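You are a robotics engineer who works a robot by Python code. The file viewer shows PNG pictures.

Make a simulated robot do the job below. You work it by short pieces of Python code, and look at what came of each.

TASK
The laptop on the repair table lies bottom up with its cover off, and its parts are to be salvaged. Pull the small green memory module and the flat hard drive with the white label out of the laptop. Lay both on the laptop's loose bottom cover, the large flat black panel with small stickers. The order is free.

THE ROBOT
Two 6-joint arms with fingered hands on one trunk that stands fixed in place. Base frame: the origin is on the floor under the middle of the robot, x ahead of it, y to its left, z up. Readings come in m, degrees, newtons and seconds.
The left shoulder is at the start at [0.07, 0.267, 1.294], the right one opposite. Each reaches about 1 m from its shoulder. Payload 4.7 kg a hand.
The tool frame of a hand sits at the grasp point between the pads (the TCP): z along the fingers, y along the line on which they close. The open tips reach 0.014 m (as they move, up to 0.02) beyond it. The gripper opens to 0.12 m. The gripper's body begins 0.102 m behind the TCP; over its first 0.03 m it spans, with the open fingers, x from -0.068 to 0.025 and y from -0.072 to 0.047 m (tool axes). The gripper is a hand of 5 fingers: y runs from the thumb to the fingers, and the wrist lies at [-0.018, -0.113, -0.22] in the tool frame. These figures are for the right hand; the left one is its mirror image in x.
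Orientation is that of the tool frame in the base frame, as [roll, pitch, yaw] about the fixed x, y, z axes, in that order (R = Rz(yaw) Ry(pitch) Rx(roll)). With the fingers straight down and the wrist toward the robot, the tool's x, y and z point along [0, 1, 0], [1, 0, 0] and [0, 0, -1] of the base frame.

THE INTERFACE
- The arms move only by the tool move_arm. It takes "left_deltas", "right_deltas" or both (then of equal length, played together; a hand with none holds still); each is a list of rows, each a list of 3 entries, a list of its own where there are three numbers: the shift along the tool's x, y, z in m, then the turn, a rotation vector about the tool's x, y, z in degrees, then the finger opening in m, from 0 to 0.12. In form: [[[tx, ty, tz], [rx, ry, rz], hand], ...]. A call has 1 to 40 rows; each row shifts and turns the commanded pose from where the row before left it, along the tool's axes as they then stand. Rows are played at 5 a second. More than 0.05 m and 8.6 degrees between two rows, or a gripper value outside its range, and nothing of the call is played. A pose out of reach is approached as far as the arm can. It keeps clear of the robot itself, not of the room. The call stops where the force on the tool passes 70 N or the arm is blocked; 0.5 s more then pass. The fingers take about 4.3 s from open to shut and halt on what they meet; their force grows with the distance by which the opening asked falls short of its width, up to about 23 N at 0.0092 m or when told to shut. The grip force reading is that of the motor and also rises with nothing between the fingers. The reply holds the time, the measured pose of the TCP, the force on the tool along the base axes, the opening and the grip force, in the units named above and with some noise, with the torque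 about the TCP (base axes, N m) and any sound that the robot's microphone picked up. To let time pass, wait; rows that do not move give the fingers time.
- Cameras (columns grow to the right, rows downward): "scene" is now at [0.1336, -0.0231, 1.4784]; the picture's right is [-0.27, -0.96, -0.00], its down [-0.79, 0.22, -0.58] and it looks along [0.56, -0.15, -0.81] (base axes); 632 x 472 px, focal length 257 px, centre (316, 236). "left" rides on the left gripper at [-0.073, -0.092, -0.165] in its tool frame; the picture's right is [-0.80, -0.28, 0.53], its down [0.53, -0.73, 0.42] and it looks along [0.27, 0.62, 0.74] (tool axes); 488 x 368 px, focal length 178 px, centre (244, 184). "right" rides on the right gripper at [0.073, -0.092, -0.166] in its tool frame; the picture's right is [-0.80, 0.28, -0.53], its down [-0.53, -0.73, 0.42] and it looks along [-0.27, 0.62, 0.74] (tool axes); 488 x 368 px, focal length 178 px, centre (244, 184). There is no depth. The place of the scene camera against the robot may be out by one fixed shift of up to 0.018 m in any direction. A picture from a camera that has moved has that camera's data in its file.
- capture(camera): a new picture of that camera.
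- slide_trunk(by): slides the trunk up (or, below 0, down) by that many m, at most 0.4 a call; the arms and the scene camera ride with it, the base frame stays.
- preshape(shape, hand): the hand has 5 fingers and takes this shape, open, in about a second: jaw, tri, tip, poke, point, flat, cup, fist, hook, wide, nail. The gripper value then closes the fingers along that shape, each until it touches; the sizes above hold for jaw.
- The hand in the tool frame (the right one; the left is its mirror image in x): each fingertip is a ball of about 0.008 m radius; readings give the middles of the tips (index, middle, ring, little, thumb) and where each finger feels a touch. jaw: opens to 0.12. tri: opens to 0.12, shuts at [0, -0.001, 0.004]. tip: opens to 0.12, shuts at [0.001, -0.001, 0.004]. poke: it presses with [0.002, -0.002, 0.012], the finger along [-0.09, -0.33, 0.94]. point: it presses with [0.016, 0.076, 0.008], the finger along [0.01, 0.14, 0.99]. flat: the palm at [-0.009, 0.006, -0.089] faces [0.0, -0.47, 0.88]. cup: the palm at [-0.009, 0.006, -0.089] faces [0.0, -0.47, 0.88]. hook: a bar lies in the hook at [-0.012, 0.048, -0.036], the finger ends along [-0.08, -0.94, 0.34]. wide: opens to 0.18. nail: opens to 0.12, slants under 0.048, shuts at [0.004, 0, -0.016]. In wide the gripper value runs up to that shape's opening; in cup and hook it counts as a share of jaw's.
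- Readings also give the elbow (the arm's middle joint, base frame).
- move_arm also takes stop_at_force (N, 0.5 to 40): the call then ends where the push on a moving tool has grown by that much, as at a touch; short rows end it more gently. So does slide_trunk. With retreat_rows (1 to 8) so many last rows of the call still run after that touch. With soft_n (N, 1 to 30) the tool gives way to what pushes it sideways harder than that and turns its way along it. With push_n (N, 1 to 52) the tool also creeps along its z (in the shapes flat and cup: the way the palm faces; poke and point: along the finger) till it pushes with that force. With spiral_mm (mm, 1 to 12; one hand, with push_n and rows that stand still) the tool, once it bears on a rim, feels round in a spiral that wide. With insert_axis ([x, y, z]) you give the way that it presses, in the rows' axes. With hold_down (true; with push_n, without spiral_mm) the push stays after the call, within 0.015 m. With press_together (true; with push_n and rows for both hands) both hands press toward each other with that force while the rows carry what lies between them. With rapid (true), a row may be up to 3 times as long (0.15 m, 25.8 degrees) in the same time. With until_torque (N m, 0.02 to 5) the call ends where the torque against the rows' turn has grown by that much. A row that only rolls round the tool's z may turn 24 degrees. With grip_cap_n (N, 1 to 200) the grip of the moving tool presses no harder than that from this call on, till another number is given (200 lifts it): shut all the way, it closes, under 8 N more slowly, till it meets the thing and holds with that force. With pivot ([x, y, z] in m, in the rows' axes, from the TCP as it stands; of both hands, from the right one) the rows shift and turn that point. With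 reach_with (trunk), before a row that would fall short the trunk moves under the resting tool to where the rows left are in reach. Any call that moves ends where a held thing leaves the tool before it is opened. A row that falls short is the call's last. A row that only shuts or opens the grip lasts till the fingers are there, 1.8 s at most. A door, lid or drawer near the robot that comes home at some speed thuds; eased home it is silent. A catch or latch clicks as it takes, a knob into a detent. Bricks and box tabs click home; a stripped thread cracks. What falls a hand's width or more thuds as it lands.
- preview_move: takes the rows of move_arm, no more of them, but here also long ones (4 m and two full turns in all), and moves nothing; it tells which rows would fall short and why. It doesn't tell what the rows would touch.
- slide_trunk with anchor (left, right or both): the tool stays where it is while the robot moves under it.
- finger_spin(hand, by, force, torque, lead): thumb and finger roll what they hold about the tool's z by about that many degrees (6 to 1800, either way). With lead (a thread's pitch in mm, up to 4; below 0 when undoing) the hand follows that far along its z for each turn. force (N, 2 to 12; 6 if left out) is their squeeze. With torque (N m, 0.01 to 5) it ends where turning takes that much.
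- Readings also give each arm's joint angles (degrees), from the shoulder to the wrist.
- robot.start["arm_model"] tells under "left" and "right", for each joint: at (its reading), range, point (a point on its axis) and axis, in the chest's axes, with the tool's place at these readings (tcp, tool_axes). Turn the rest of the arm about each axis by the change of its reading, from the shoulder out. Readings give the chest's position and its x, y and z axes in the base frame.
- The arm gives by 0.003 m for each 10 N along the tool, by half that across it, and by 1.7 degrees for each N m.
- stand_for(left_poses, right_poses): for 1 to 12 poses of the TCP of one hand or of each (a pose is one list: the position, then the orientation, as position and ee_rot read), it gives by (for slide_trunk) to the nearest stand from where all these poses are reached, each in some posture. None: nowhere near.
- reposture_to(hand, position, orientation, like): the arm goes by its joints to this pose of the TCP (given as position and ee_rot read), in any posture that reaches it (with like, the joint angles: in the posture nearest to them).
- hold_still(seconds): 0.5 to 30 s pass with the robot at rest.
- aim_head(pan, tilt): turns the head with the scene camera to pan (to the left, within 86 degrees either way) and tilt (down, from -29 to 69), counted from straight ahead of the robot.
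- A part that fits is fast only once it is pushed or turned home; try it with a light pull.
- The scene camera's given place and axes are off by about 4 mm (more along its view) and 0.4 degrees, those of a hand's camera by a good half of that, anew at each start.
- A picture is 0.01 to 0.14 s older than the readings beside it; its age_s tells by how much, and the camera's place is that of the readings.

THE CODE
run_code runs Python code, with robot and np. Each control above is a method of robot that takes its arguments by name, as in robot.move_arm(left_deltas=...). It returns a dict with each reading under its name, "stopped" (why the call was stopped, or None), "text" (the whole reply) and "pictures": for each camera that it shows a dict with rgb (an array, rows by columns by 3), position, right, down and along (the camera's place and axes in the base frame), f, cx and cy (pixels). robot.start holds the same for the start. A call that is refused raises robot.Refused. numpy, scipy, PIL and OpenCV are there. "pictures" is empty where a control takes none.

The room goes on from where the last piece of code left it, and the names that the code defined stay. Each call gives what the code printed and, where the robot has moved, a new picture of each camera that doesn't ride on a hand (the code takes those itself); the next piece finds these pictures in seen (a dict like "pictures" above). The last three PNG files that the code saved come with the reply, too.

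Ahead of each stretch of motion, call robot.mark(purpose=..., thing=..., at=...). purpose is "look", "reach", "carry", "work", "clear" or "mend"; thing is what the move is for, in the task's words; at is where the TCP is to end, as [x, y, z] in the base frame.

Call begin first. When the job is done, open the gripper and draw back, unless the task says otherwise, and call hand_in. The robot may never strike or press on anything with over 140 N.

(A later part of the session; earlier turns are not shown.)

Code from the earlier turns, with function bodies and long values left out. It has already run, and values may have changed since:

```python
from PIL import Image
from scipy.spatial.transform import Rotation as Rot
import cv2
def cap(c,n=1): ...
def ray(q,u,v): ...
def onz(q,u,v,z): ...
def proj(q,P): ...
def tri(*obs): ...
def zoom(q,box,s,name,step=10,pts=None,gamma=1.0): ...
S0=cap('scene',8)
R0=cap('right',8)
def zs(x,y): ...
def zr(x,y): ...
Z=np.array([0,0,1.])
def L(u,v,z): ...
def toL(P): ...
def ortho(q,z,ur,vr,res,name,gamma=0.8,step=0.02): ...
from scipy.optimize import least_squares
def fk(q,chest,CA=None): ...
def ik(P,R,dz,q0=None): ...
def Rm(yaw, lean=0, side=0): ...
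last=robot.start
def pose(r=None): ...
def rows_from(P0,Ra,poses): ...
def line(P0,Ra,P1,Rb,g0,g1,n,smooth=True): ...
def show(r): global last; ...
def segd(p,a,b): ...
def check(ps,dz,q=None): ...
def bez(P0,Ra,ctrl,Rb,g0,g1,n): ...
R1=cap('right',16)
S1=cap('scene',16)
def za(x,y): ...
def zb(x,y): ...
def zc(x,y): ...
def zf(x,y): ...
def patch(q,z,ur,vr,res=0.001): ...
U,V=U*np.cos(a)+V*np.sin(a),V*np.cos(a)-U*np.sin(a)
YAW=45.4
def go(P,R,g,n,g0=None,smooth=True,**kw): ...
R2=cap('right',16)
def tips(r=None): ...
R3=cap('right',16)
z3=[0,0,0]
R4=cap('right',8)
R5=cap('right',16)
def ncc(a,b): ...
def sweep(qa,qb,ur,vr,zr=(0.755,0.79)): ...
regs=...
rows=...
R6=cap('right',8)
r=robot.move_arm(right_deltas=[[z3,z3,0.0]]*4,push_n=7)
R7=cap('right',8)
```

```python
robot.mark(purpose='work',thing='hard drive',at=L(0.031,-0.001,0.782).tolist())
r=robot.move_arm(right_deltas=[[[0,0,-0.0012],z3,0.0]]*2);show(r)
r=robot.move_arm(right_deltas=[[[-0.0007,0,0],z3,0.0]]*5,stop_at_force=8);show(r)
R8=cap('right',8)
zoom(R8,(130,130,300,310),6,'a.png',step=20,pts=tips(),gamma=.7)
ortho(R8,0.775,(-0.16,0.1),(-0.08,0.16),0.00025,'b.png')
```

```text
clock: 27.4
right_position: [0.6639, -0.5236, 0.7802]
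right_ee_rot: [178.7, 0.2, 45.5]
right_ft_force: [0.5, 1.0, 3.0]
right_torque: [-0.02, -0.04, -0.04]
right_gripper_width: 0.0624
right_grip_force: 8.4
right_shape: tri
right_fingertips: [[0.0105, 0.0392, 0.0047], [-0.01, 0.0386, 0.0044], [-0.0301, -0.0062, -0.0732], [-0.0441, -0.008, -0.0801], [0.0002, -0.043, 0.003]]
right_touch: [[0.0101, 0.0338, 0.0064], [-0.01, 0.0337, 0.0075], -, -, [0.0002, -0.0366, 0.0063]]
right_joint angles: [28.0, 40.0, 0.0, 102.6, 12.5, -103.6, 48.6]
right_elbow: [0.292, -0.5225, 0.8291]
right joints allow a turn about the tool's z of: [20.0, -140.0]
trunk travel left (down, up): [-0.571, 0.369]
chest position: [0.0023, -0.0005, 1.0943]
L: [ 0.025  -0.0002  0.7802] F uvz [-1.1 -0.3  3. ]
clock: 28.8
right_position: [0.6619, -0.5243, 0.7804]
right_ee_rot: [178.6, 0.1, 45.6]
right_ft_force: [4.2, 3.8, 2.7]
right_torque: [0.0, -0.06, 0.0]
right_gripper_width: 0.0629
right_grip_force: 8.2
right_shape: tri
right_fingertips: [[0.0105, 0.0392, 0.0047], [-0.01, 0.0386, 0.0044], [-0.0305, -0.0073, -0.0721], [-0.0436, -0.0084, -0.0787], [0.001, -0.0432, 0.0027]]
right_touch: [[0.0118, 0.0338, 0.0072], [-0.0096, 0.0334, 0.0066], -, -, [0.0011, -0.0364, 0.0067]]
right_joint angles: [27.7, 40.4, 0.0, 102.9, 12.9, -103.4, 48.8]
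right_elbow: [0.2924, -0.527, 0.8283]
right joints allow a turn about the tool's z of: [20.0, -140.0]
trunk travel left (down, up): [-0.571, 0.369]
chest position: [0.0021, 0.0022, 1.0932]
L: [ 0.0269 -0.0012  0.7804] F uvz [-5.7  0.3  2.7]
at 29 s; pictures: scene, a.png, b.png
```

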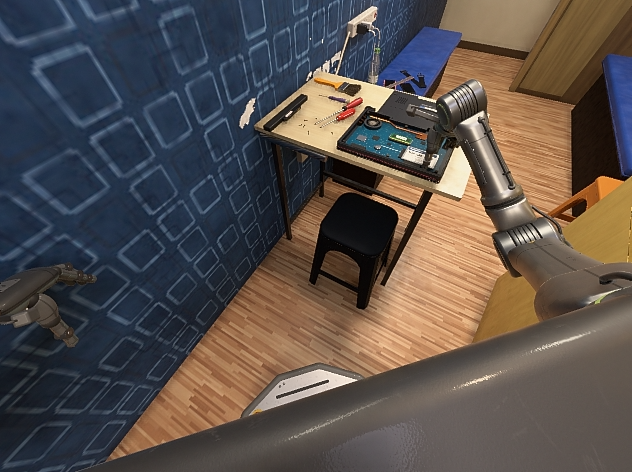

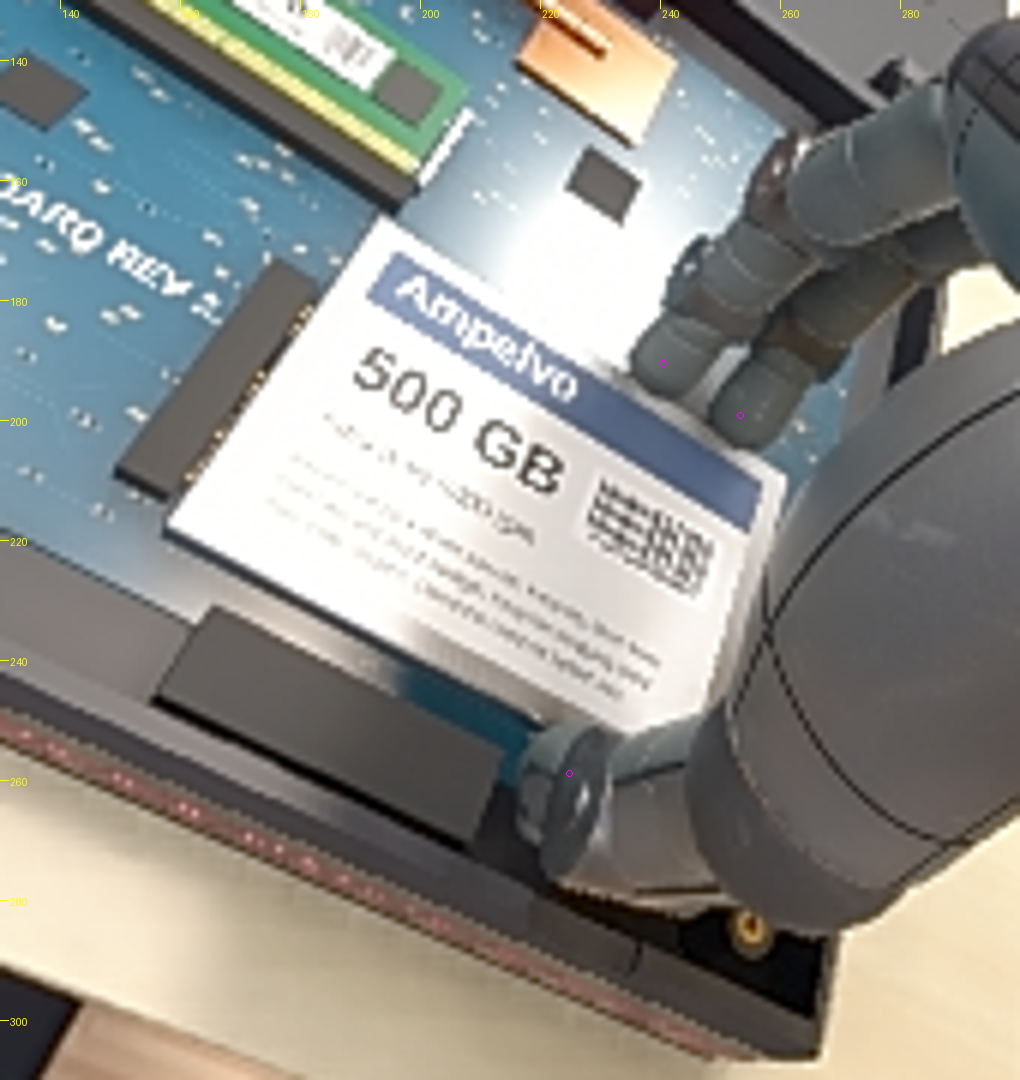

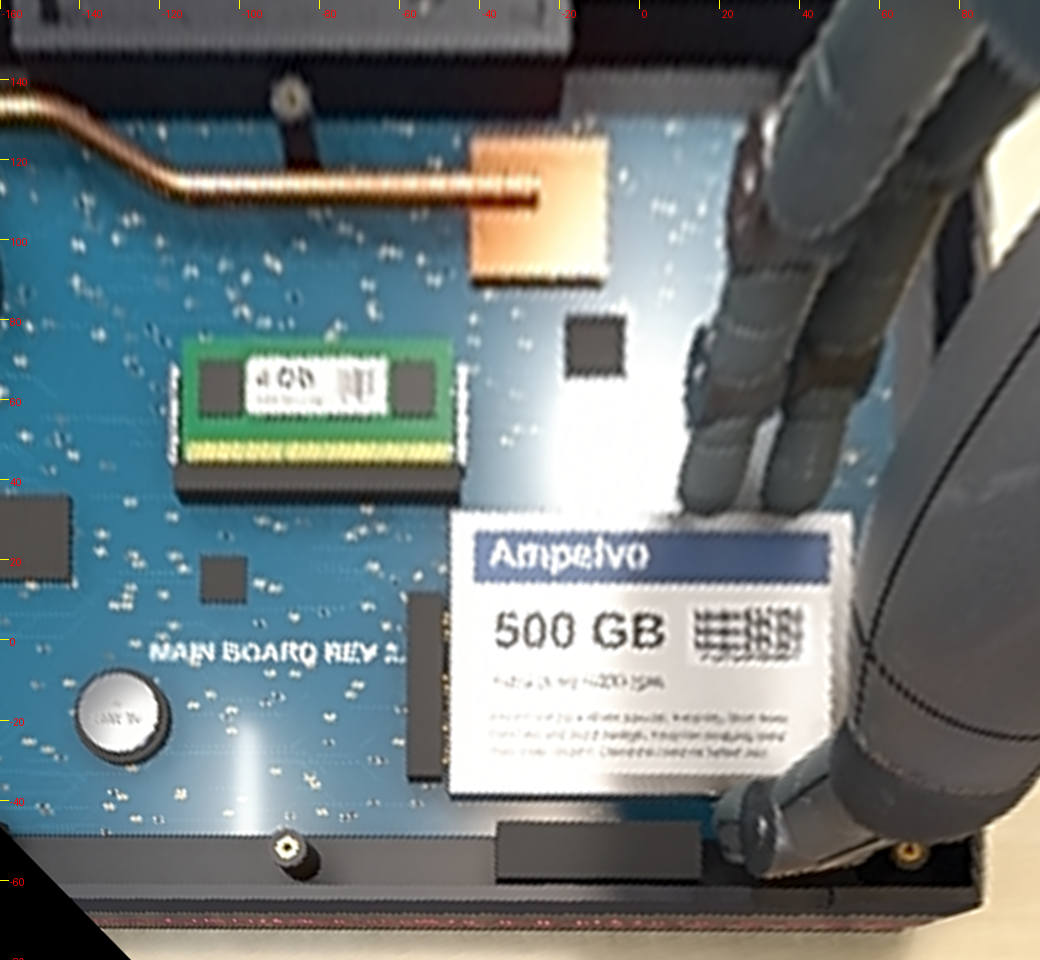

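```python
def brief(r):
    global last
    last=r;F=np.array(r['right_ft_force']);T=np.array(r['right_torque'])
    print(r['clock'],'L',toL(r['right_position']),r['right_ee_rot'],'F',np.round([F@U,F@V,F[2]],1),'T',np.round([T@U,T@V,T[2]],2),'w',r['right_gripper_width'],'g',r['right_grip_force'],r.get('right_touch'),r['stopped'],[l for l in r['text'].split('\n') if 'sound' in l or 'heard' in l or 'click' in l])
robot.mark(purpose='work',thing='hard drive',at=L(0.025,-0.001,0.79).tolist())
r=robot.move_arm(right_deltas=[[[0.0012,0,-0.0005],z3,0.0]]*3+[[[0,0,-0.0007],z3,0.0]]*2);brief(r)
```

```text
29.8 L [ 0.0259 -0.0007  0.7813] [178.7, 0.2, 45.5] F [-2.5  1.1  0.6] T [ 0.02 -0.01 -0.02] w 0.0627 g 8.6 [[0.0103, 0.0329, 0.0081], [-0.0103, 0.0327, 0.0081], None, None, [-0.0001, -0.0362, 0.0062]] None []
at 30 s; pictures: scene
```

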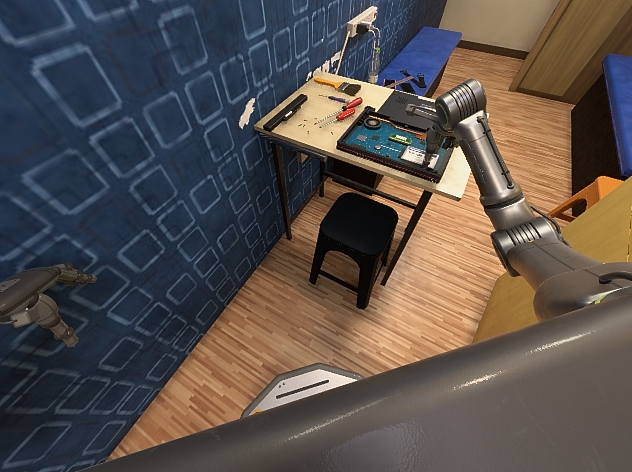

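```python
r=robot.move_arm(right_deltas=[[[0.0002,0,-0.001],z3,0.0]]*3);brief(r)
R9=cap('right',8)
zoom(R9,(130,130,300,310),6,'a.png',step=20,pts=tips(),gamma=.7)
```

```text
31.0 L [ 0.0251 -0.0004  0.7873] [178.8, 0.2, 45.5] F [-0.5 -0.1  3.3] T [-0.13  0.    0.01] w 0.0537 g 7.4 [[0.0142, 0.0339, 0.0142], [-0.0055, 0.0338, 0.0139], None, None, [-0.0013, -0.0357, 0.011]] None []
at 31 s; pictures: scene, a.png
```

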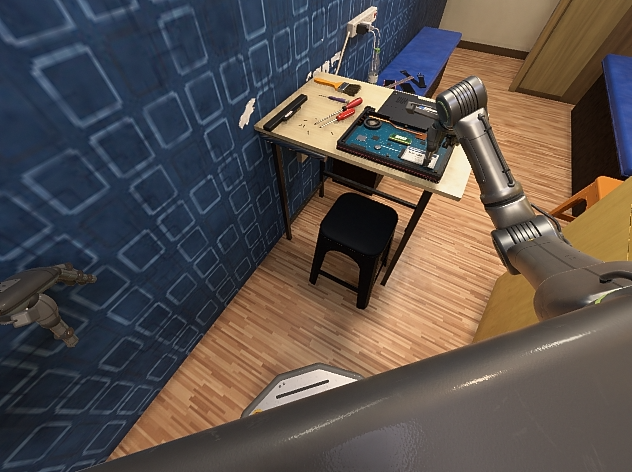

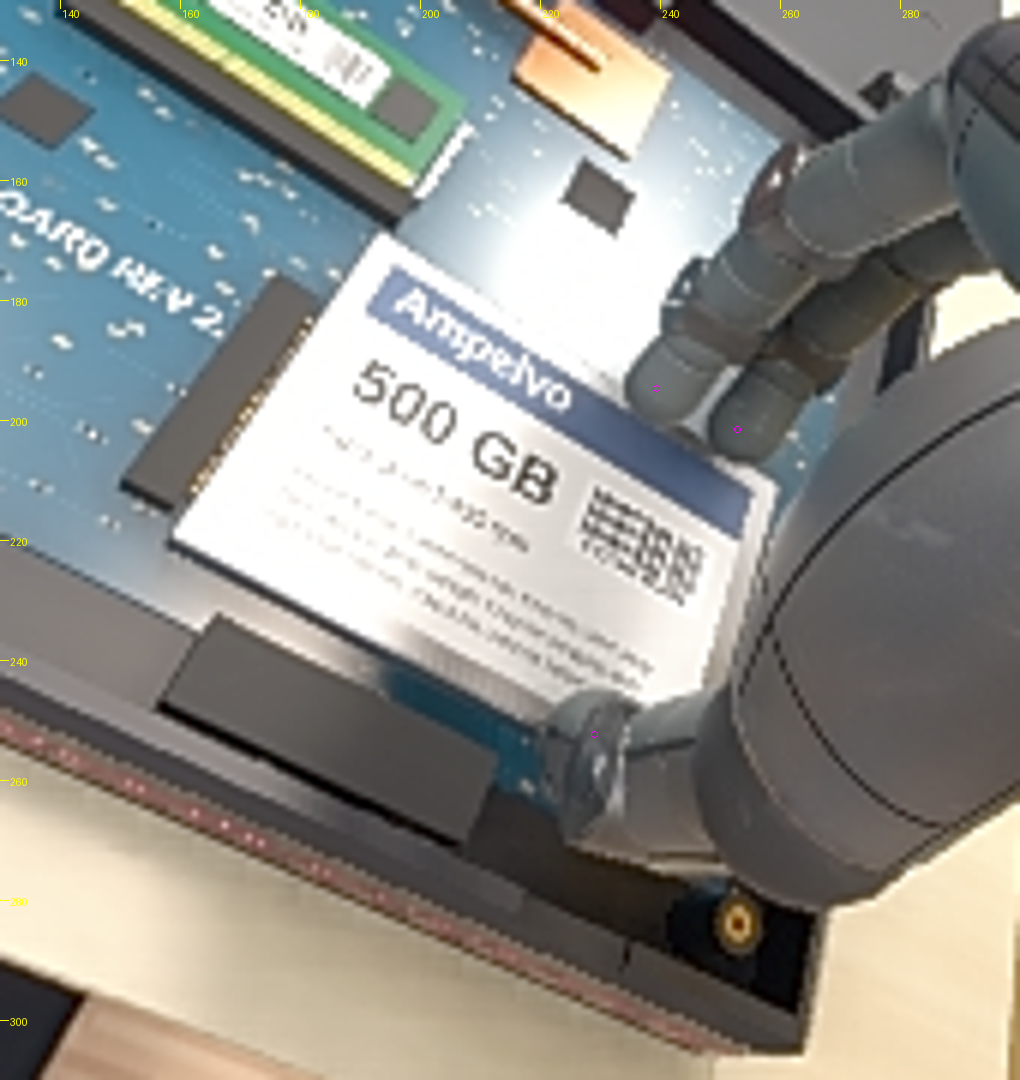

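```python
print(last['right_fingertips'])
robot.mark(purpose='mend',thing='hard drive',at=L(0.025,-0.001,0.785).tolist())
r=robot.move_arm(right_deltas=[[z3,[0.6,0,0],0.058],[[0,0,0.001],[0.6,0,0],0.058]]);brief(r);print(last['right_fingertips'])
r=robot.move_arm(right_deltas=[[z3,z3,0.058]]*3,push_n=4);brief(r);print(last['right_fingertips'])
```

```text
[[0.0099, 0.033, 0.005], [-0.0106, 0.0355, 0.0052], [-0.0304, -0.0077, -0.0706], [-0.0428, -0.0096, -0.0771], [-0.0006, -0.0362, 0.0021]]
32.0 L [ 0.0249 -0.0004  0.7869] [180.0, 0.0, 45.5] F [-0.1  0.4  4.7] T [ 0.16 -0.04 -0.04] w 0.0589 g 0.0 [None, [-0.0093, 0.0338, 0.012], None, None, None] None []
[[0.0108, 0.0392, 0.0045], [-0.0098, 0.0365, 0.0039], [-0.0299, -0.0074, -0.0663], [-0.044, -0.0104, -0.0746], [-0.0001, -0.0394, 0.0029]]
32.7 L [ 0.0248 -0.0007  0.787 ] [179.9, 0.0, 45.5] F [ 0.2 -0.4  2.8] T [ 0.15 -0.01  0.02] w 0.0586 g 0.1 [None, [-0.0099, 0.0354, 0.012], None, None, None] None []
[[0.0098, 0.0375, 0.005], [-0.0098, 0.0365, 0.0039], [-0.0299, -0.0074, -0.0663], [-0.044, -0.0104, -0.0746], [0.0004, -0.038, 0.0033]]
at 33 s; pictures: scene
```

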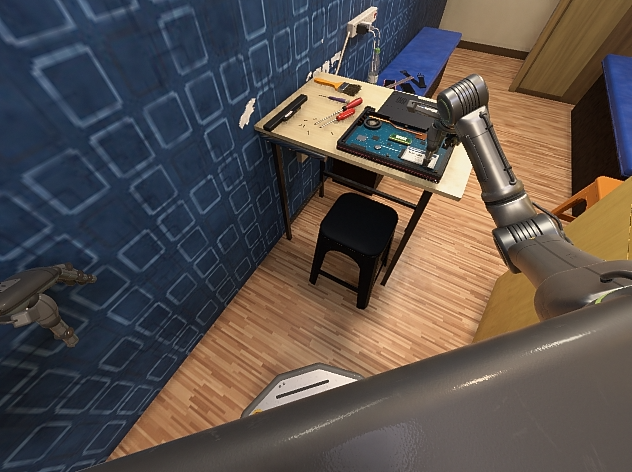

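```python
r=robot.move_arm(right_deltas=[[z3,[-0.4,0,0],0.058],[z3,[-0.4,0,0],0.058],[z3,z3,0.058],[z3,z3,0.0],[z3,z3,0.0],[z3,z3,0.0]],push_n=4);brief(r);print(last['right_fingertips'])
R9=cap('right',8)
zoom(R9,(130,130,300,310),6,'a.png',step=20,pts=tips(),gamma=.7)
```

```text
36.0 L [ 0.0247 -0.0032  0.7873] [179.6, 0.0, 45.2] F [-0.2  0.5  2.9] T [ 0.01  0.04 -0.13] w 0.0462 g 22.7 [[0.0139, 0.0356, 0.0143], [-0.0046, 0.0348, 0.0143], None, None, [-0.0072, -0.0346, 0.0138]] None []
[[0.0102, 0.0342, 0.005], [-0.0103, 0.0366, 0.0051], [-0.0291, -0.0069, -0.0762], [-0.0432, -0.0079, -0.0828], [-0.0017, -0.0318, 0.0039]]
at 36 s; pictures: scene, a.png
```

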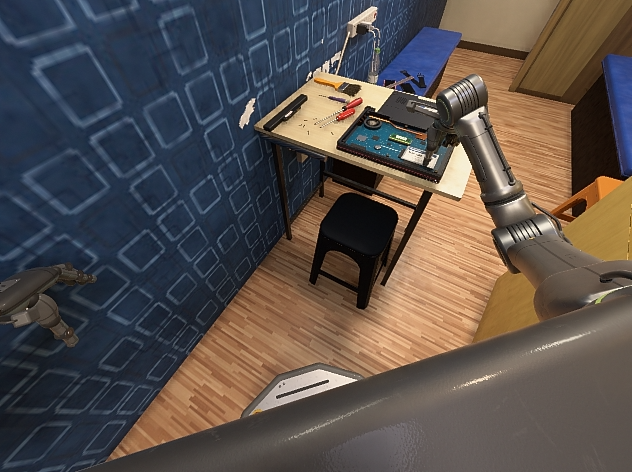

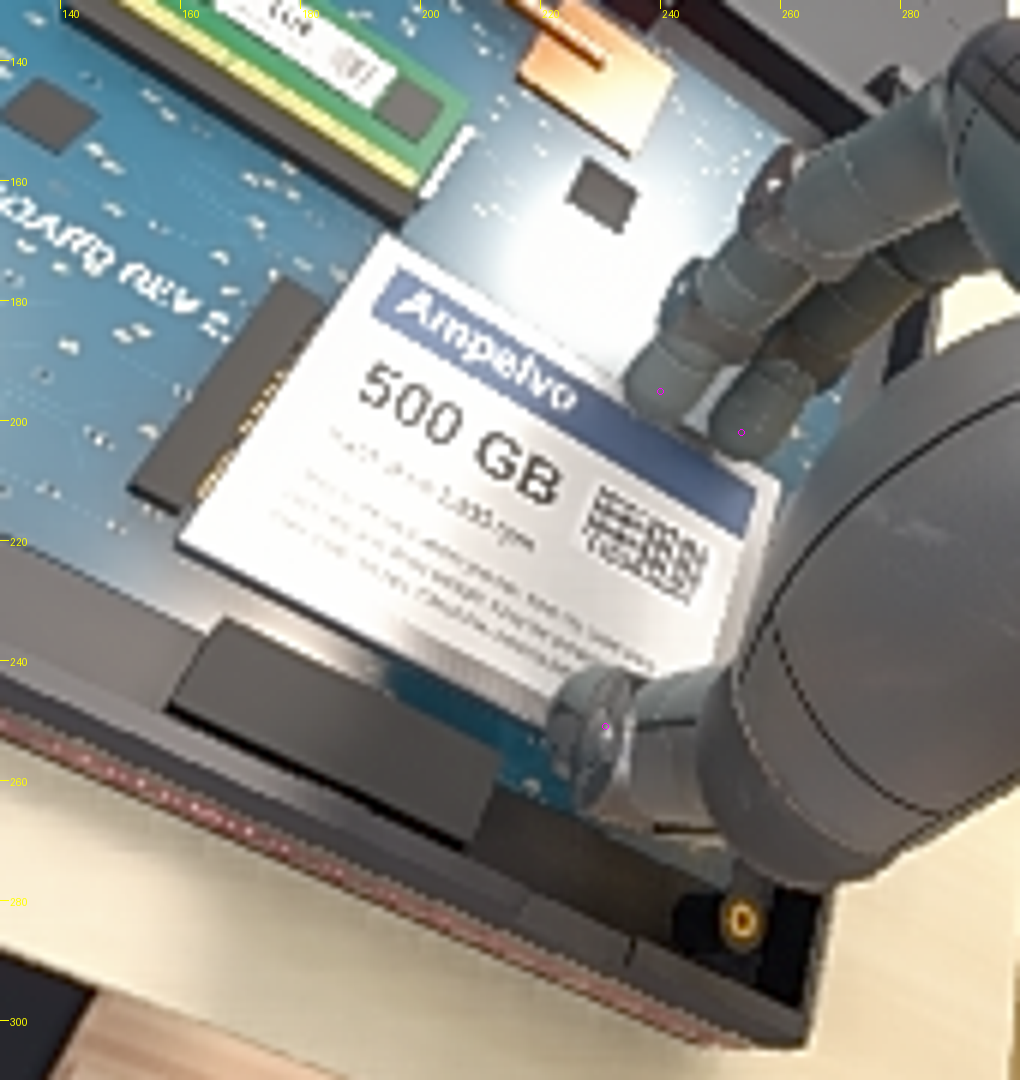

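```python
robot.mark(purpose='work',thing='hard drive',at=L(0.031,-0.003,0.787).tolist())
r=robot.move_arm(right_deltas=[[[-0.001,0,-0.0002],z3,0.0]]*6,stop_at_force=10);brief(r);print(last['right_fingertips'])
R10=cap('right',8)
zoom(R10,(130,130,300,310),6,'a.png',step=20,pts=tips(),gamma=.7)
ortho(R10,0.775,(-0.16,0.1),(-0.08,0.16),0.00025,'b.png')
```

```text
37.5 L [ 0.0292 -0.0021  0.7874] [179.6, -0.1, 45.5] F [-5.   1.1  0.7] T [-0.03  0.11  0.02] w 0.046 g 23.0 [[0.0148, 0.0348, 0.0144], [-0.0048, 0.0354, 0.0144], None, None, [-0.0058, -0.0339, 0.0141]] None []
[[0.0118, 0.0342, 0.0049], [-0.0103, 0.0366, 0.0051], [-0.0302, -0.0056, -0.0777], [-0.0438, -0.0058, -0.0837], [0.0003, -0.0325, 0.0042]]
at 38 s; pictures: scene, a.png, b.png
```

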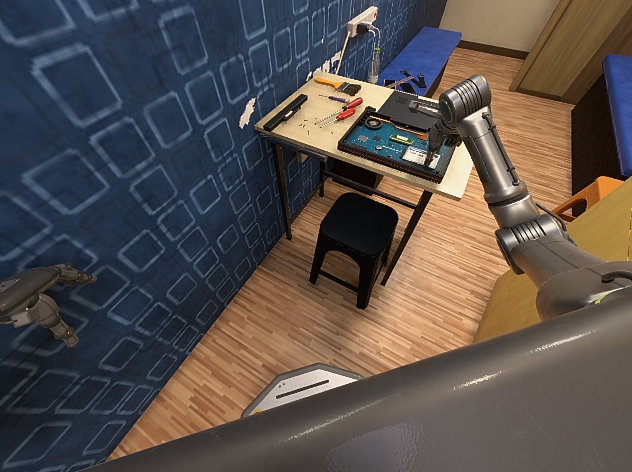

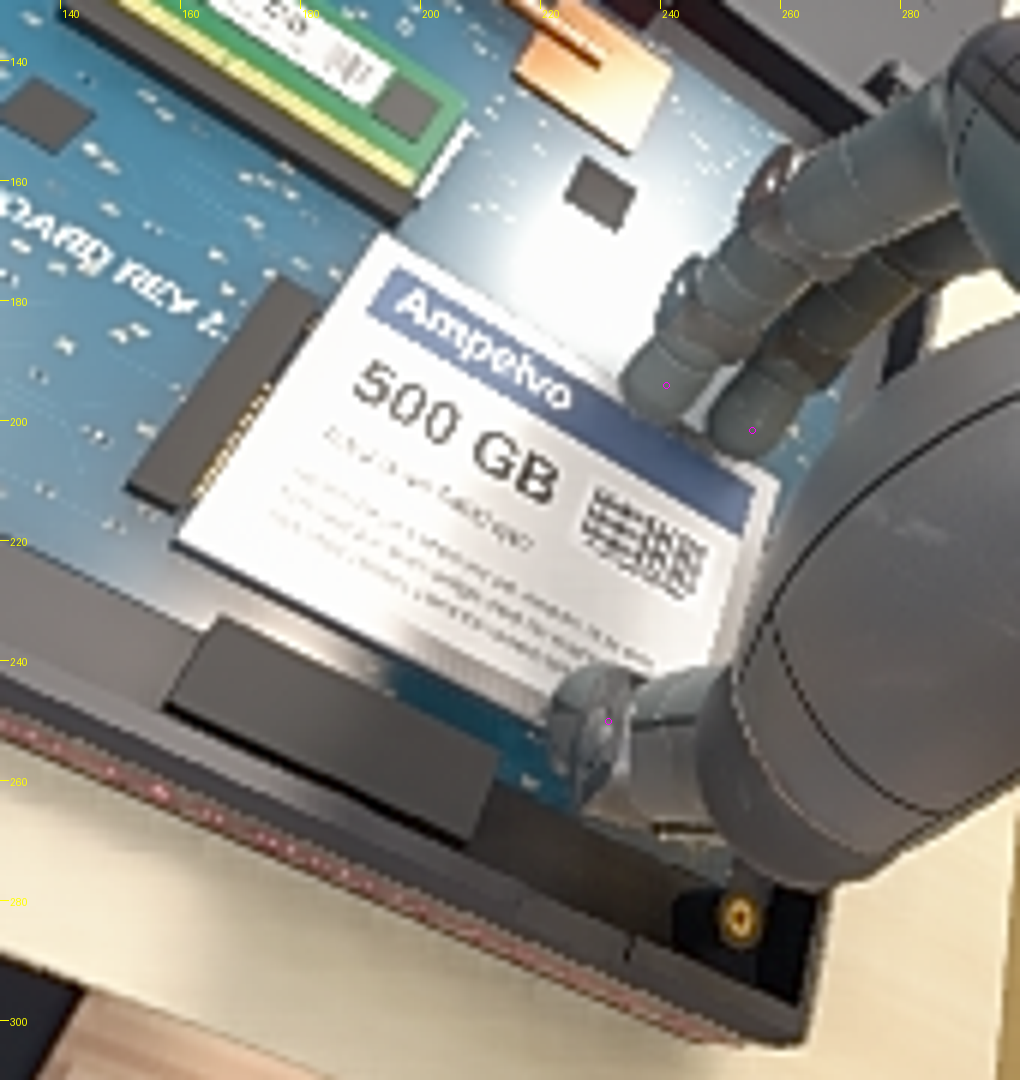

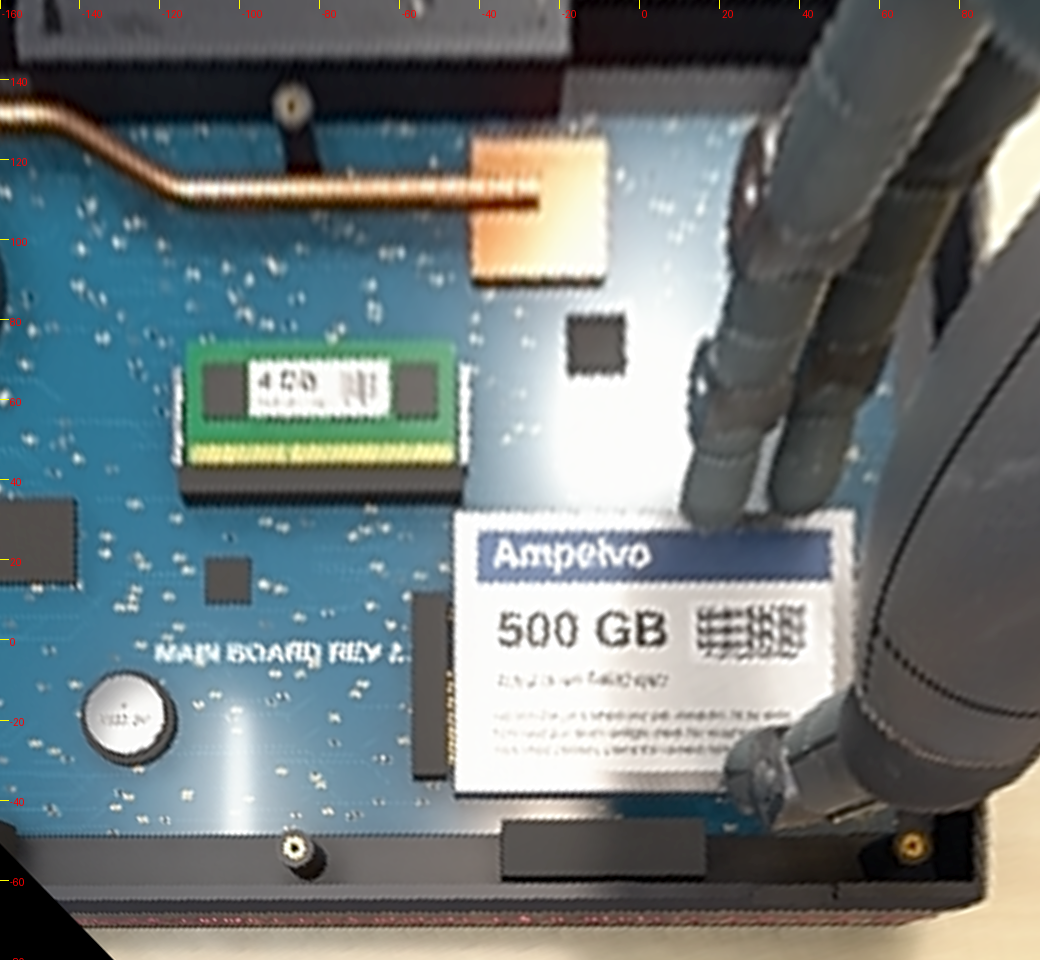

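```python
robot.mark(purpose='work',thing='hard drive',at=L(0.027,-0.002,0.793).tolist())
S10=cap('scene',8)
r=robot.move_arm(right_deltas=[[[0.0012,0,-0.0005],z3,0.0]]*3+[[[0,0,-0.001],z3,0.0]]*4,stop_at_force=12);brief(r);print(last['right_fingertips'])
R11=cap('right',8);S11=cap('scene',8)
zoom(R11,(130,130,300,310),6,'a.png',step=20,pts=tips(),gamma=.7)
ortho(R11,0.775,(-0.16,0.1),(-0.08,0.16),0.00025,'b.png')
```

```text
39.1 L [ 0.0287 -0.002   0.7874] [179.5, 0.0, 45.3] F [-1.1 -0.6 -8. ] T [ 0.09  0.08 -0.12] w 0.0458 g 22.8 [[0.0159, 0.0353, 0.0142], [-0.005, 0.0345, 0.0142], None, None, [-0.007, -0.0357, 0.014]] None []
[[0.01, 0.0337, 0.005], [-0.0103, 0.0366, 0.0051], [-0.0302, -0.0056, -0.0777], [-0.0438, -0.0058, -0.0837], [-0.0017, -0.0318, 0.0037]]
at 39 s; pictures: scene, a.png, b.png
```

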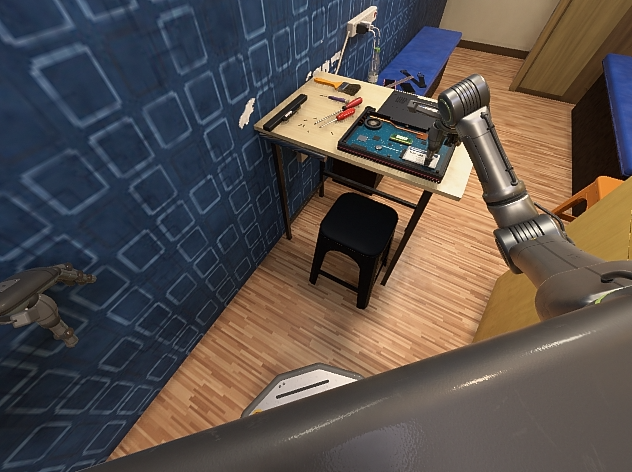

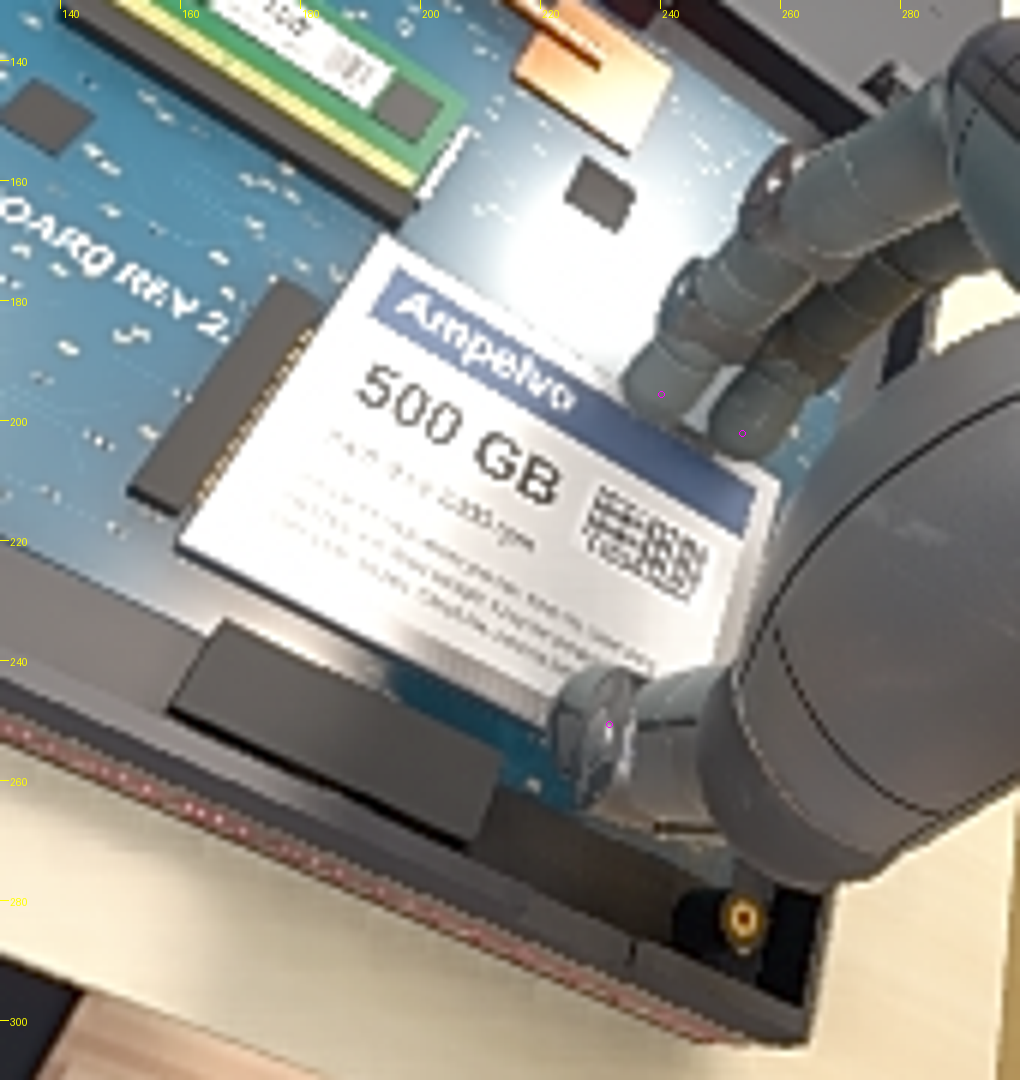

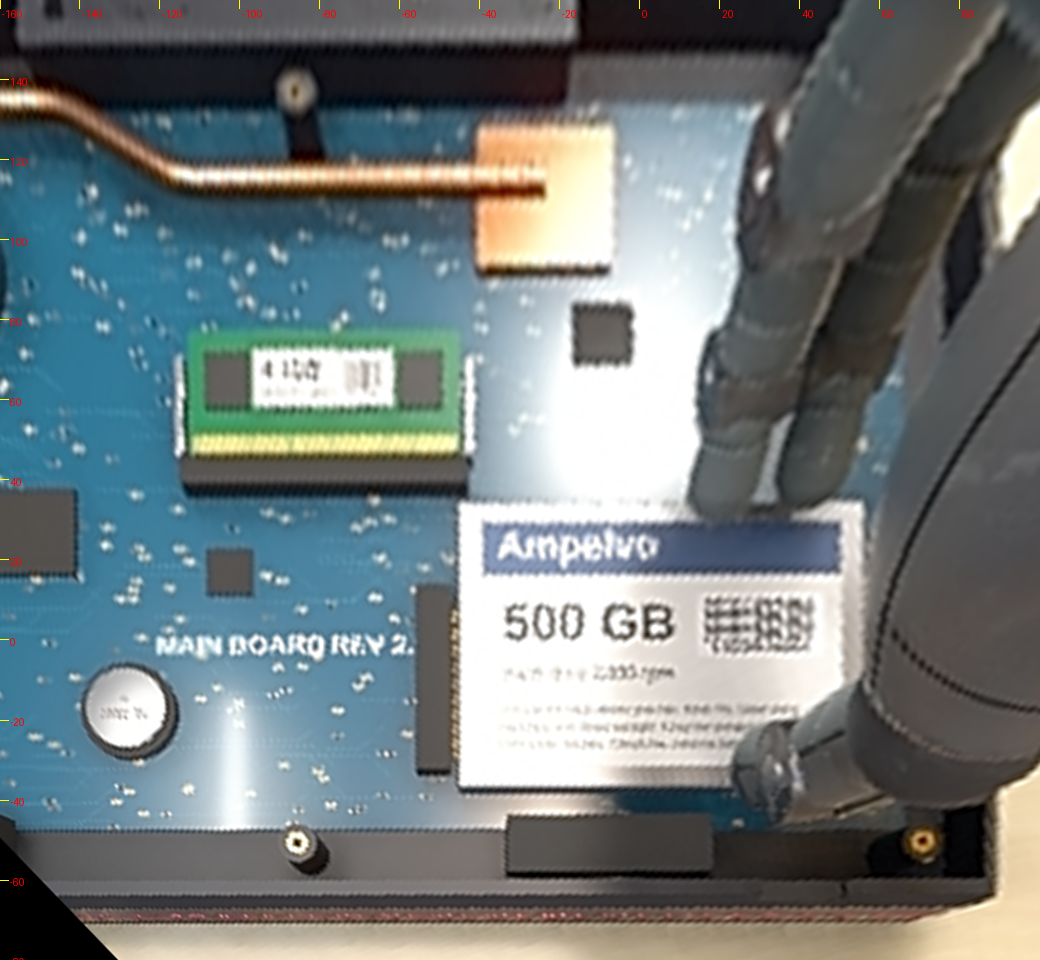

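```python
r=robot.move_arm(right_deltas=[[[0,0,-0.001],z3,0.0]]*3+[[z3,z3,0.0]]*2,stop_at_force=8);brief(r);print(r.get('right_mean force'))
R12=cap('right',8);S12=cap('scene',8)
zoom(R12,(130,130,300,310),6,'a.png',step=20,pts=tips(),gamma=.7)
ims=[Image.fromarray(q['rgb']).crop((325,95,475,200)).resize((900,630),Image.BICUBIC) for q in [S10,S12]]
Image.fromarray(np.vstack([np.array(i) for i in ims])).save('b.png')
```

```text
40.3 L [ 0.0272 -0.0015  0.7948] [179.6, 0.1, 45.4] F [ 0.6 -0.6 -1.4] T [-0.04  0.01 -0.02] w 0.0455 g 23.0 [[0.0151, 0.0341, 0.0138], [-0.0096, 0.0351, 0.0136], None, None, [-0.0087, -0.0337, 0.013]] None ['heard: pop']
[0.32, 0.0, -1.06]
at 40 s; pictures: scene, a.png, b.png
```

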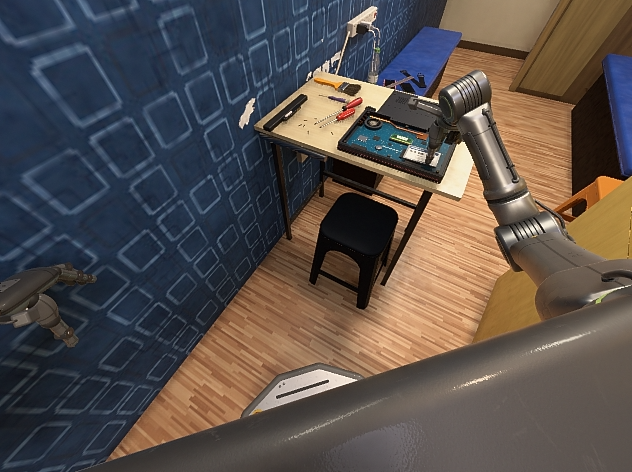

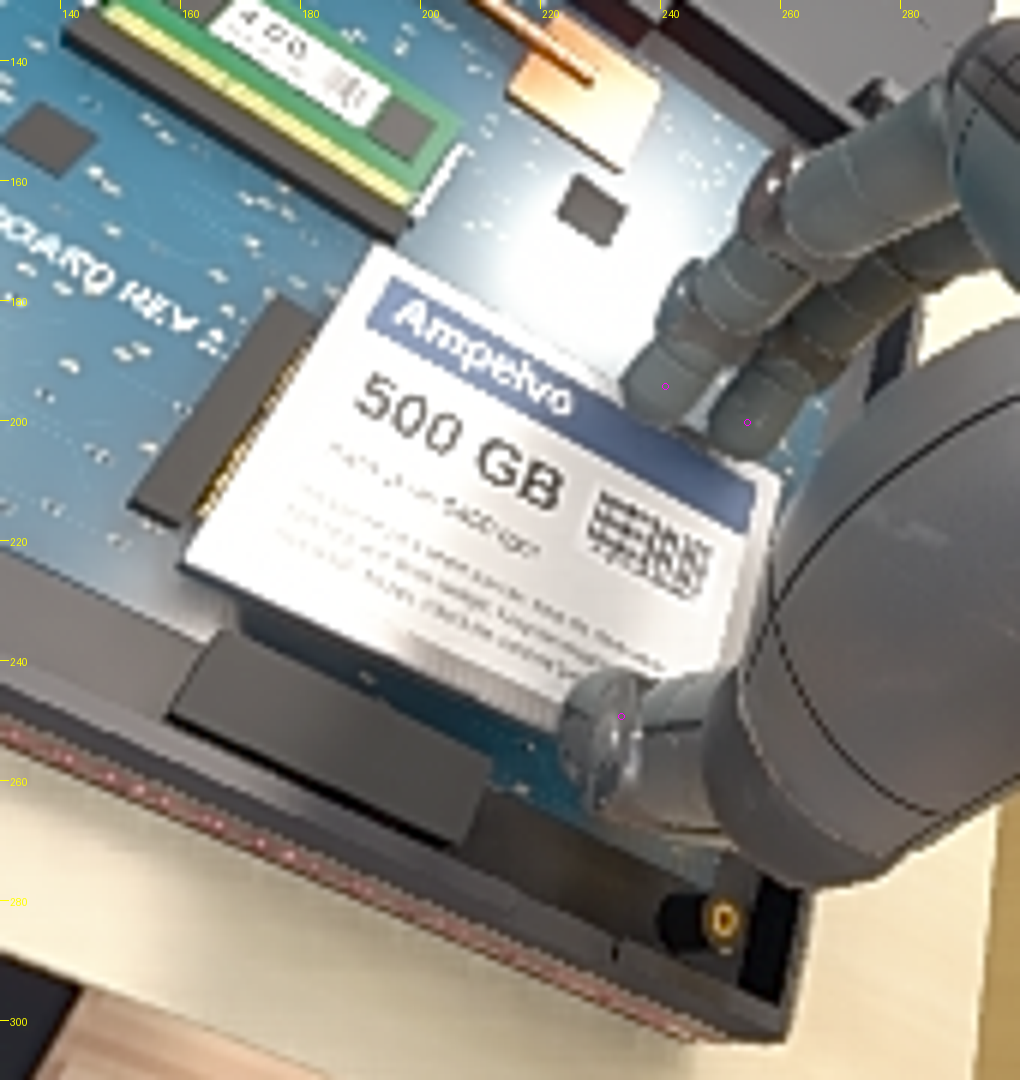

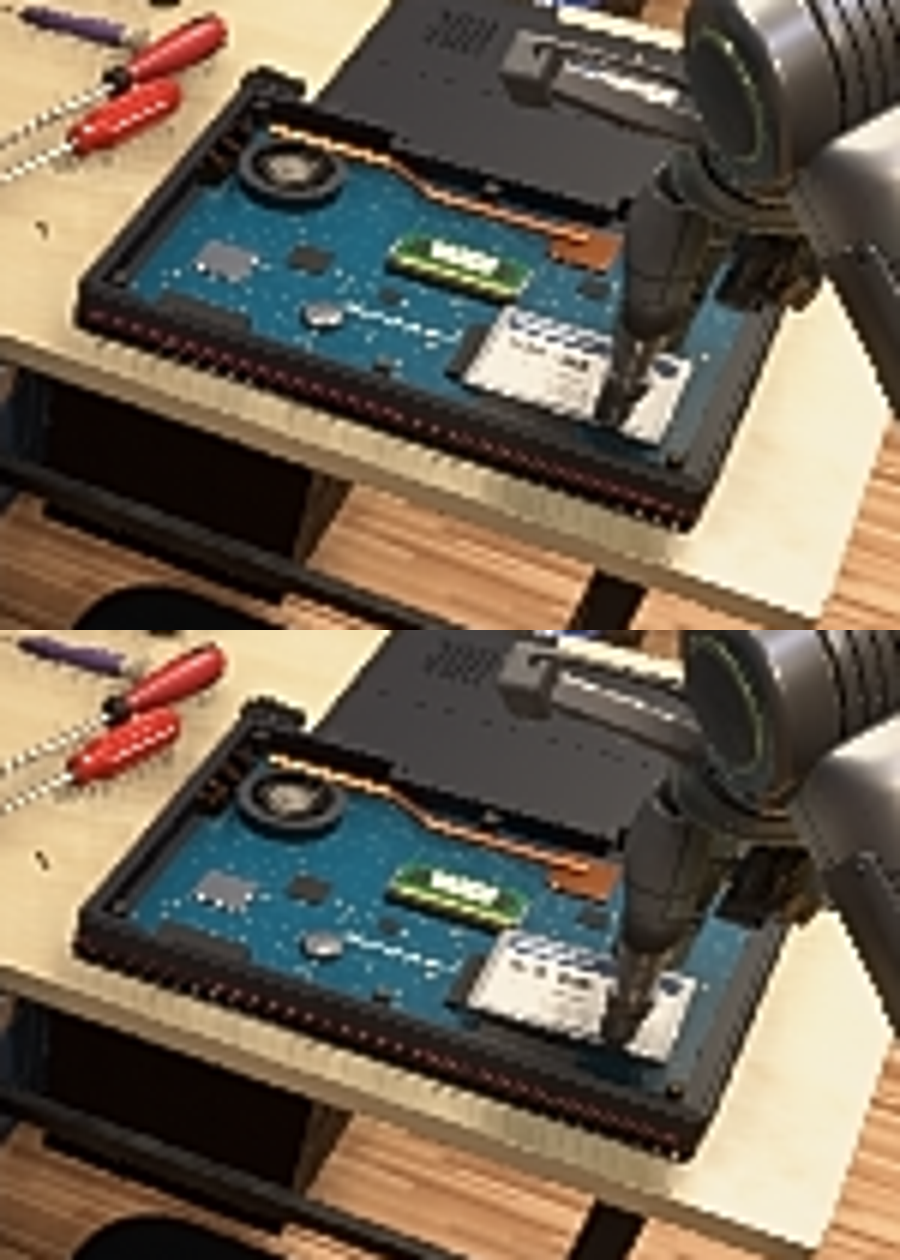

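```python
ortho(R1,0.755,(-0.26,0.16),(0.12,0.45),0.0005,'a.png',gamma=.6)
ortho(S0,0.755,(-0.26,0.16),(0.12,0.45),0.0005,'b.png',gamma=.6)
# template of drive top from R2
def sample(q,P):
    d=P-q['position'];zz=d@q['along']
    mx=(q['cx']+q['f']*(d@q['right'])/zz-0.5);my=(q['cy']+q['f']*(d@q['down'])/zz-0.5)
    from scipy.ndimage import map_coordinates,gaussian_filter
    if 'g' not in q:
        g=q['rgb'][...,0].astype(float);q['g']=gaussian_filter(g,1.0)-gaussian_filter(g,6)
    return map_coordinates(q['g'],[my,mx],order=1)
def track(qref,c,half,q,x0):
    uu,vv=np.meshgrid(np.arange(-half[0],half[0],0.001),np.arange(-half[1],half[1],0.001))
    pl=np.c_[uu.ravel(),vv.ravel(),0*uu.ravel()];B=np.array([U,V,Z])
    T=sample(qref,L(*c)+pl@B);T=(T-T.mean())/T.std()
    def f(x):
        p=Rot.from_rotvec(np.radians(x[3:])).apply(pl)+x[:3]/1000
        s=sample(q,L(*c)+p@B);return (s-s.mean())/s.std()-T
    s=least_squares(f,np.array(x0,float),diff_step=None,loss='soft_l1',x_scale=1.0)
    return s.x.round(1),round(1-np.mean(s.fun**2)/2,2)
for q,x0 in [(R3,[0,0,0,0,0,0]),(R11,[2,0,0,0,0,0]),(R12,[2,0,5,0,0,0])]:
    print(track(R2,(0.002,0.0,0.775),(0.044,0.024),q,x0))
for dz in [-0.2,-0.25,-0.28]:
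  for nm,P,ln in [('hdd',L(0.06,0.245,0.775),0),('hdd up',L(0.06,0.245,0.825),0),('ram',L(-0.06,0.225,0.745),0),('ram',L(-0.06,0.225,0.745),8),('ramg',L(-0.08,0.06,0.765),0),('now up',L(0.027,0,0.825),0)]:
    q,e=ik(P,Rm(YAW,ln),dz,last['right_joint angles']);print(dz,nm,ln,q.round(0),round(e,1))
```

```text
(array([-0.3, -1.6,  0.8, -0.3,  0. ,  0.1]), np.float64(0.99))
(array([ 3.1,  0.9, -0.2,  0.6, -0.3,  0.4]), np.float64(0.93))
(array([ 2.6, -2. ,  6.4, -0. , -1.3,  2.1]), np.float64(0.93))
-0.2 hdd 0 [ 59.  45.   0.  24.  16. -59.  23.] 0.0
-0.2 hdd up 0 [ 60.  47.   0.  30.  16. -66.  23.] 0.0
-0.2 ram 0 [ 67.  35.   0.  10.   4. -48.  32.] 10.6
-0.2 ram 8 [ 60.  34.   0.  26.  -1. -53.  38.] 0.0
-0.2 ramg 0 [ 42.  30.   0.  77.   3. -93.  43.] 0.0
-0.2 now up 0 [  32.   43.    0.  103.   17. -108.   49.] 0.0
-0.25 hdd 0 [ 60.  47.   0.  30.  16. -66.  23.] 0.0
-0.25 hdd up 0 [ 63.  48.   0.  32.  16. -71.  22.] 0.0
-0.25 ram 0 [ 71.  36.   0.  10.   5. -53.  30.] 5.3
-0.25 ram 8 [ 60.  36.   0.  34.   1. -61.  36.] 0.0
-0.25 ramg 0 [ 45.  32.   0.  79.   4. -98.  42.] 0.0
-0.25 now up 0 [  36.   46.    0.  103.   20. -113.   49.] 0.0
-0.28 hdd 0 [ 62.  48.   0.  31.  16. -69.  23.] 0.0
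-0.28 hdd up 0 [ 65.  49.   0.  32.  16. -73.  21.] 0.0
-0.28 ram 0 [ 73.  37.   0.  10.   5. -56.  29.] 3.2
-0.28 ram 8 [ 61.  37.   0.  36.   2. -64.  35.] 0.0
-0.28 ramg 0 [  47.   33.    0.   80.    5. -101.   42.] 0.0
-0.28 now up 0 [  39.   48.    0.  104.   23. -115.   50.] 1.6
at 40 s; pictures: a.png, b.png
```

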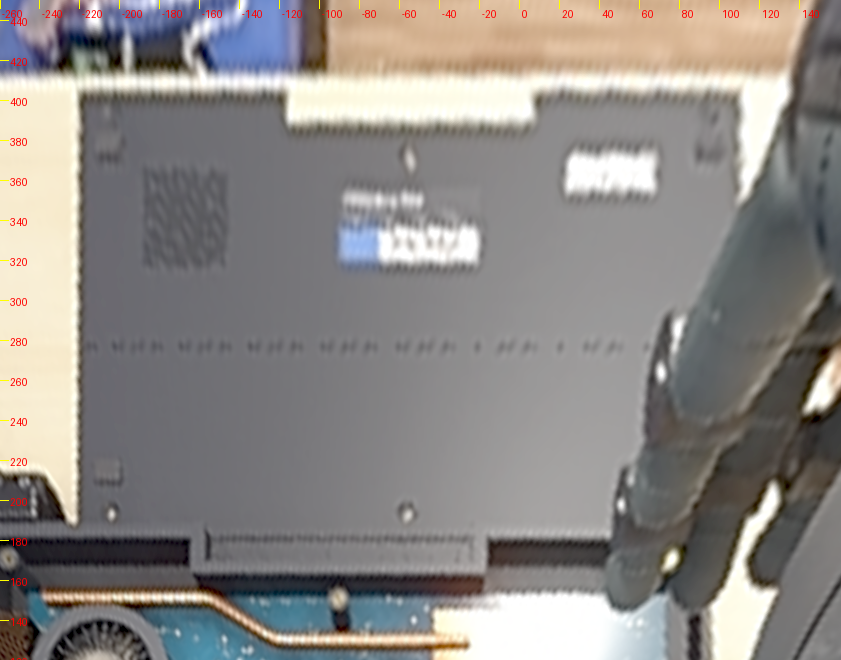

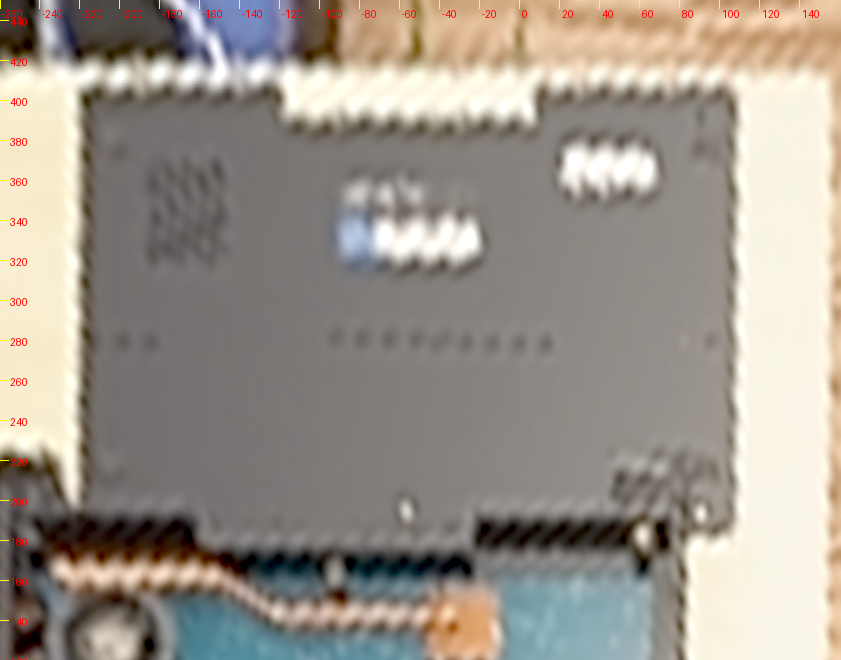

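```python
from scipy.interpolate import BSpline
def spl(P0,Ra,ctrl,Rb,g0,g1,n):
    c=np.array([P0]+list(ctrl));k=2;m=len(c)
    t=np.r_[[0]*k,np.linspace(0,1,m-k+1),[1]*k];b=BSpline(t,c,k)
    tt=np.linspace(0,1,500);pp=b(tt);s=np.r_[0,np.cumsum(np.linalg.norm(np.diff(pp,axis=0),axis=1))];s/=s[-1]
    rv=Rot.from_matrix(Ra.T@Rb).as_rotvec();out=[]
    for i in range(1,n+1):
        f=(1-np.cos(np.pi*i/n))/2
        out.append((b(np.interp(f,s,tt)),Ra@Rot.from_rotvec(rv*f).as_matrix(),g0+(g1-g0)*i/n))
    return out
P0,Ra=pose()
ps=spl(P0,Ra,[L(0.028,-0.0015,0.824),L(0.042,0.125,0.826),L(0.056,0.246,0.824),L(0.056,0.246,0.788)],Rm(YAW,0.4),0,0,24)
rows=rows_from(P0,Ra,ps)
t=robot.preview_move(right_deltas=rows+[[[0,0,0.02],z3,0]])['text'];print(t)
print([toL(p[0]).round(3).tolist() for p in ps])
if t.startswith('every'):
    robot.mark(purpose='carry',thing='hard drive',at=L(0.056,0.246,0.774).tolist())
    r=robot.move_arm(right_deltas=rows);show(r)
    R13=cap('right',8)
    zoom(R13,(0,0,488,368),2.5,'a.png',step=20,gamma=.7)
    ortho(R13,0.755,(-0.16,0.14),(0.1,0.36),0.0003,'b.png')
```

```text
every row is in reach
right fingertips at the last pose, as now bent (base frame): [[0.848, -0.735, 0.764], [0.837, -0.752, 0.764], [0.792, -0.736, 0.847], [0.782, -0.745, 0.853], [0.792, -0.698, 0.764]]
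[[0.027, -0.001, 0.796], [0.027, -0.001, 0.8], [0.028, 0.001, 0.805], [0.028, 0.006, 0.811], [0.03, 0.014, 0.817], [0.031, 0.026, 0.821], [0.032, 0.039, 0.824], [0.034, 0.055, 0.825], [0.036, 0.071, 0.825], [0.038, 0.088, 0.825], [0.04, 0.106, 0.825], [0.042, 0.125, 0.825], [0.044, 0.143, 0.825], [0.046, 0.161, 0.825], [0.048, 0.178, 0.825], [0.05, 0.195, 0.825], [0.052, 0.21, 0.823], [0.053, 0.223, 0.819], [0.055, 0.234, 0.813], [0.055, 0.241, 0.806], [0.056, 0.244, 0.799], [0.056, 0.246, 0.793], [0.056, 0.246, 0.789], [0.056, 0.246, 0.788]]
clock: 46.2
right_position: [0.8184, -0.7196, 0.7873]
right_ee_rot: [179.6, 0.2, 45.4]
right_ft_force: [-0.7, -0.7, -1.3]
right_torque: [-0.01, 0.02, -0.01]
right_gripper_width: 0.0454
right_grip_force: 23.1
right_shape: tri
right_fingertips: [[0.0102, 0.0325, 0.0048], [-0.0103, 0.0366, 0.0051], [-0.0302, -0.0056, -0.0777], [-0.0438, -0.0058, -0.0837], [-0.0032, -0.0325, 0.0037]]
right_touch: [[0.0148, 0.0345, 0.0144], [-0.0098, 0.0346, 0.014], -, -, [-0.0093, -0.0335, 0.0127]]
right_joint angles: [57.9, 45.2, 0.0, 29.2, 15.7, -62.3, 24.1]
right_elbow: [0.4249, -0.5037, 0.9987]
right joints allow a turn about the tool's z of: [20.0, -20.0]
trunk travel left (down, up): [-0.571, 0.369]
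chest position: [0.0035, 0.0006, 1.0922]
L: [0.0559 0.2474 0.7873] F uvz [ 1.  -0.  -1.3]
at 46 s; pictures: scene, a.png, b.png
```

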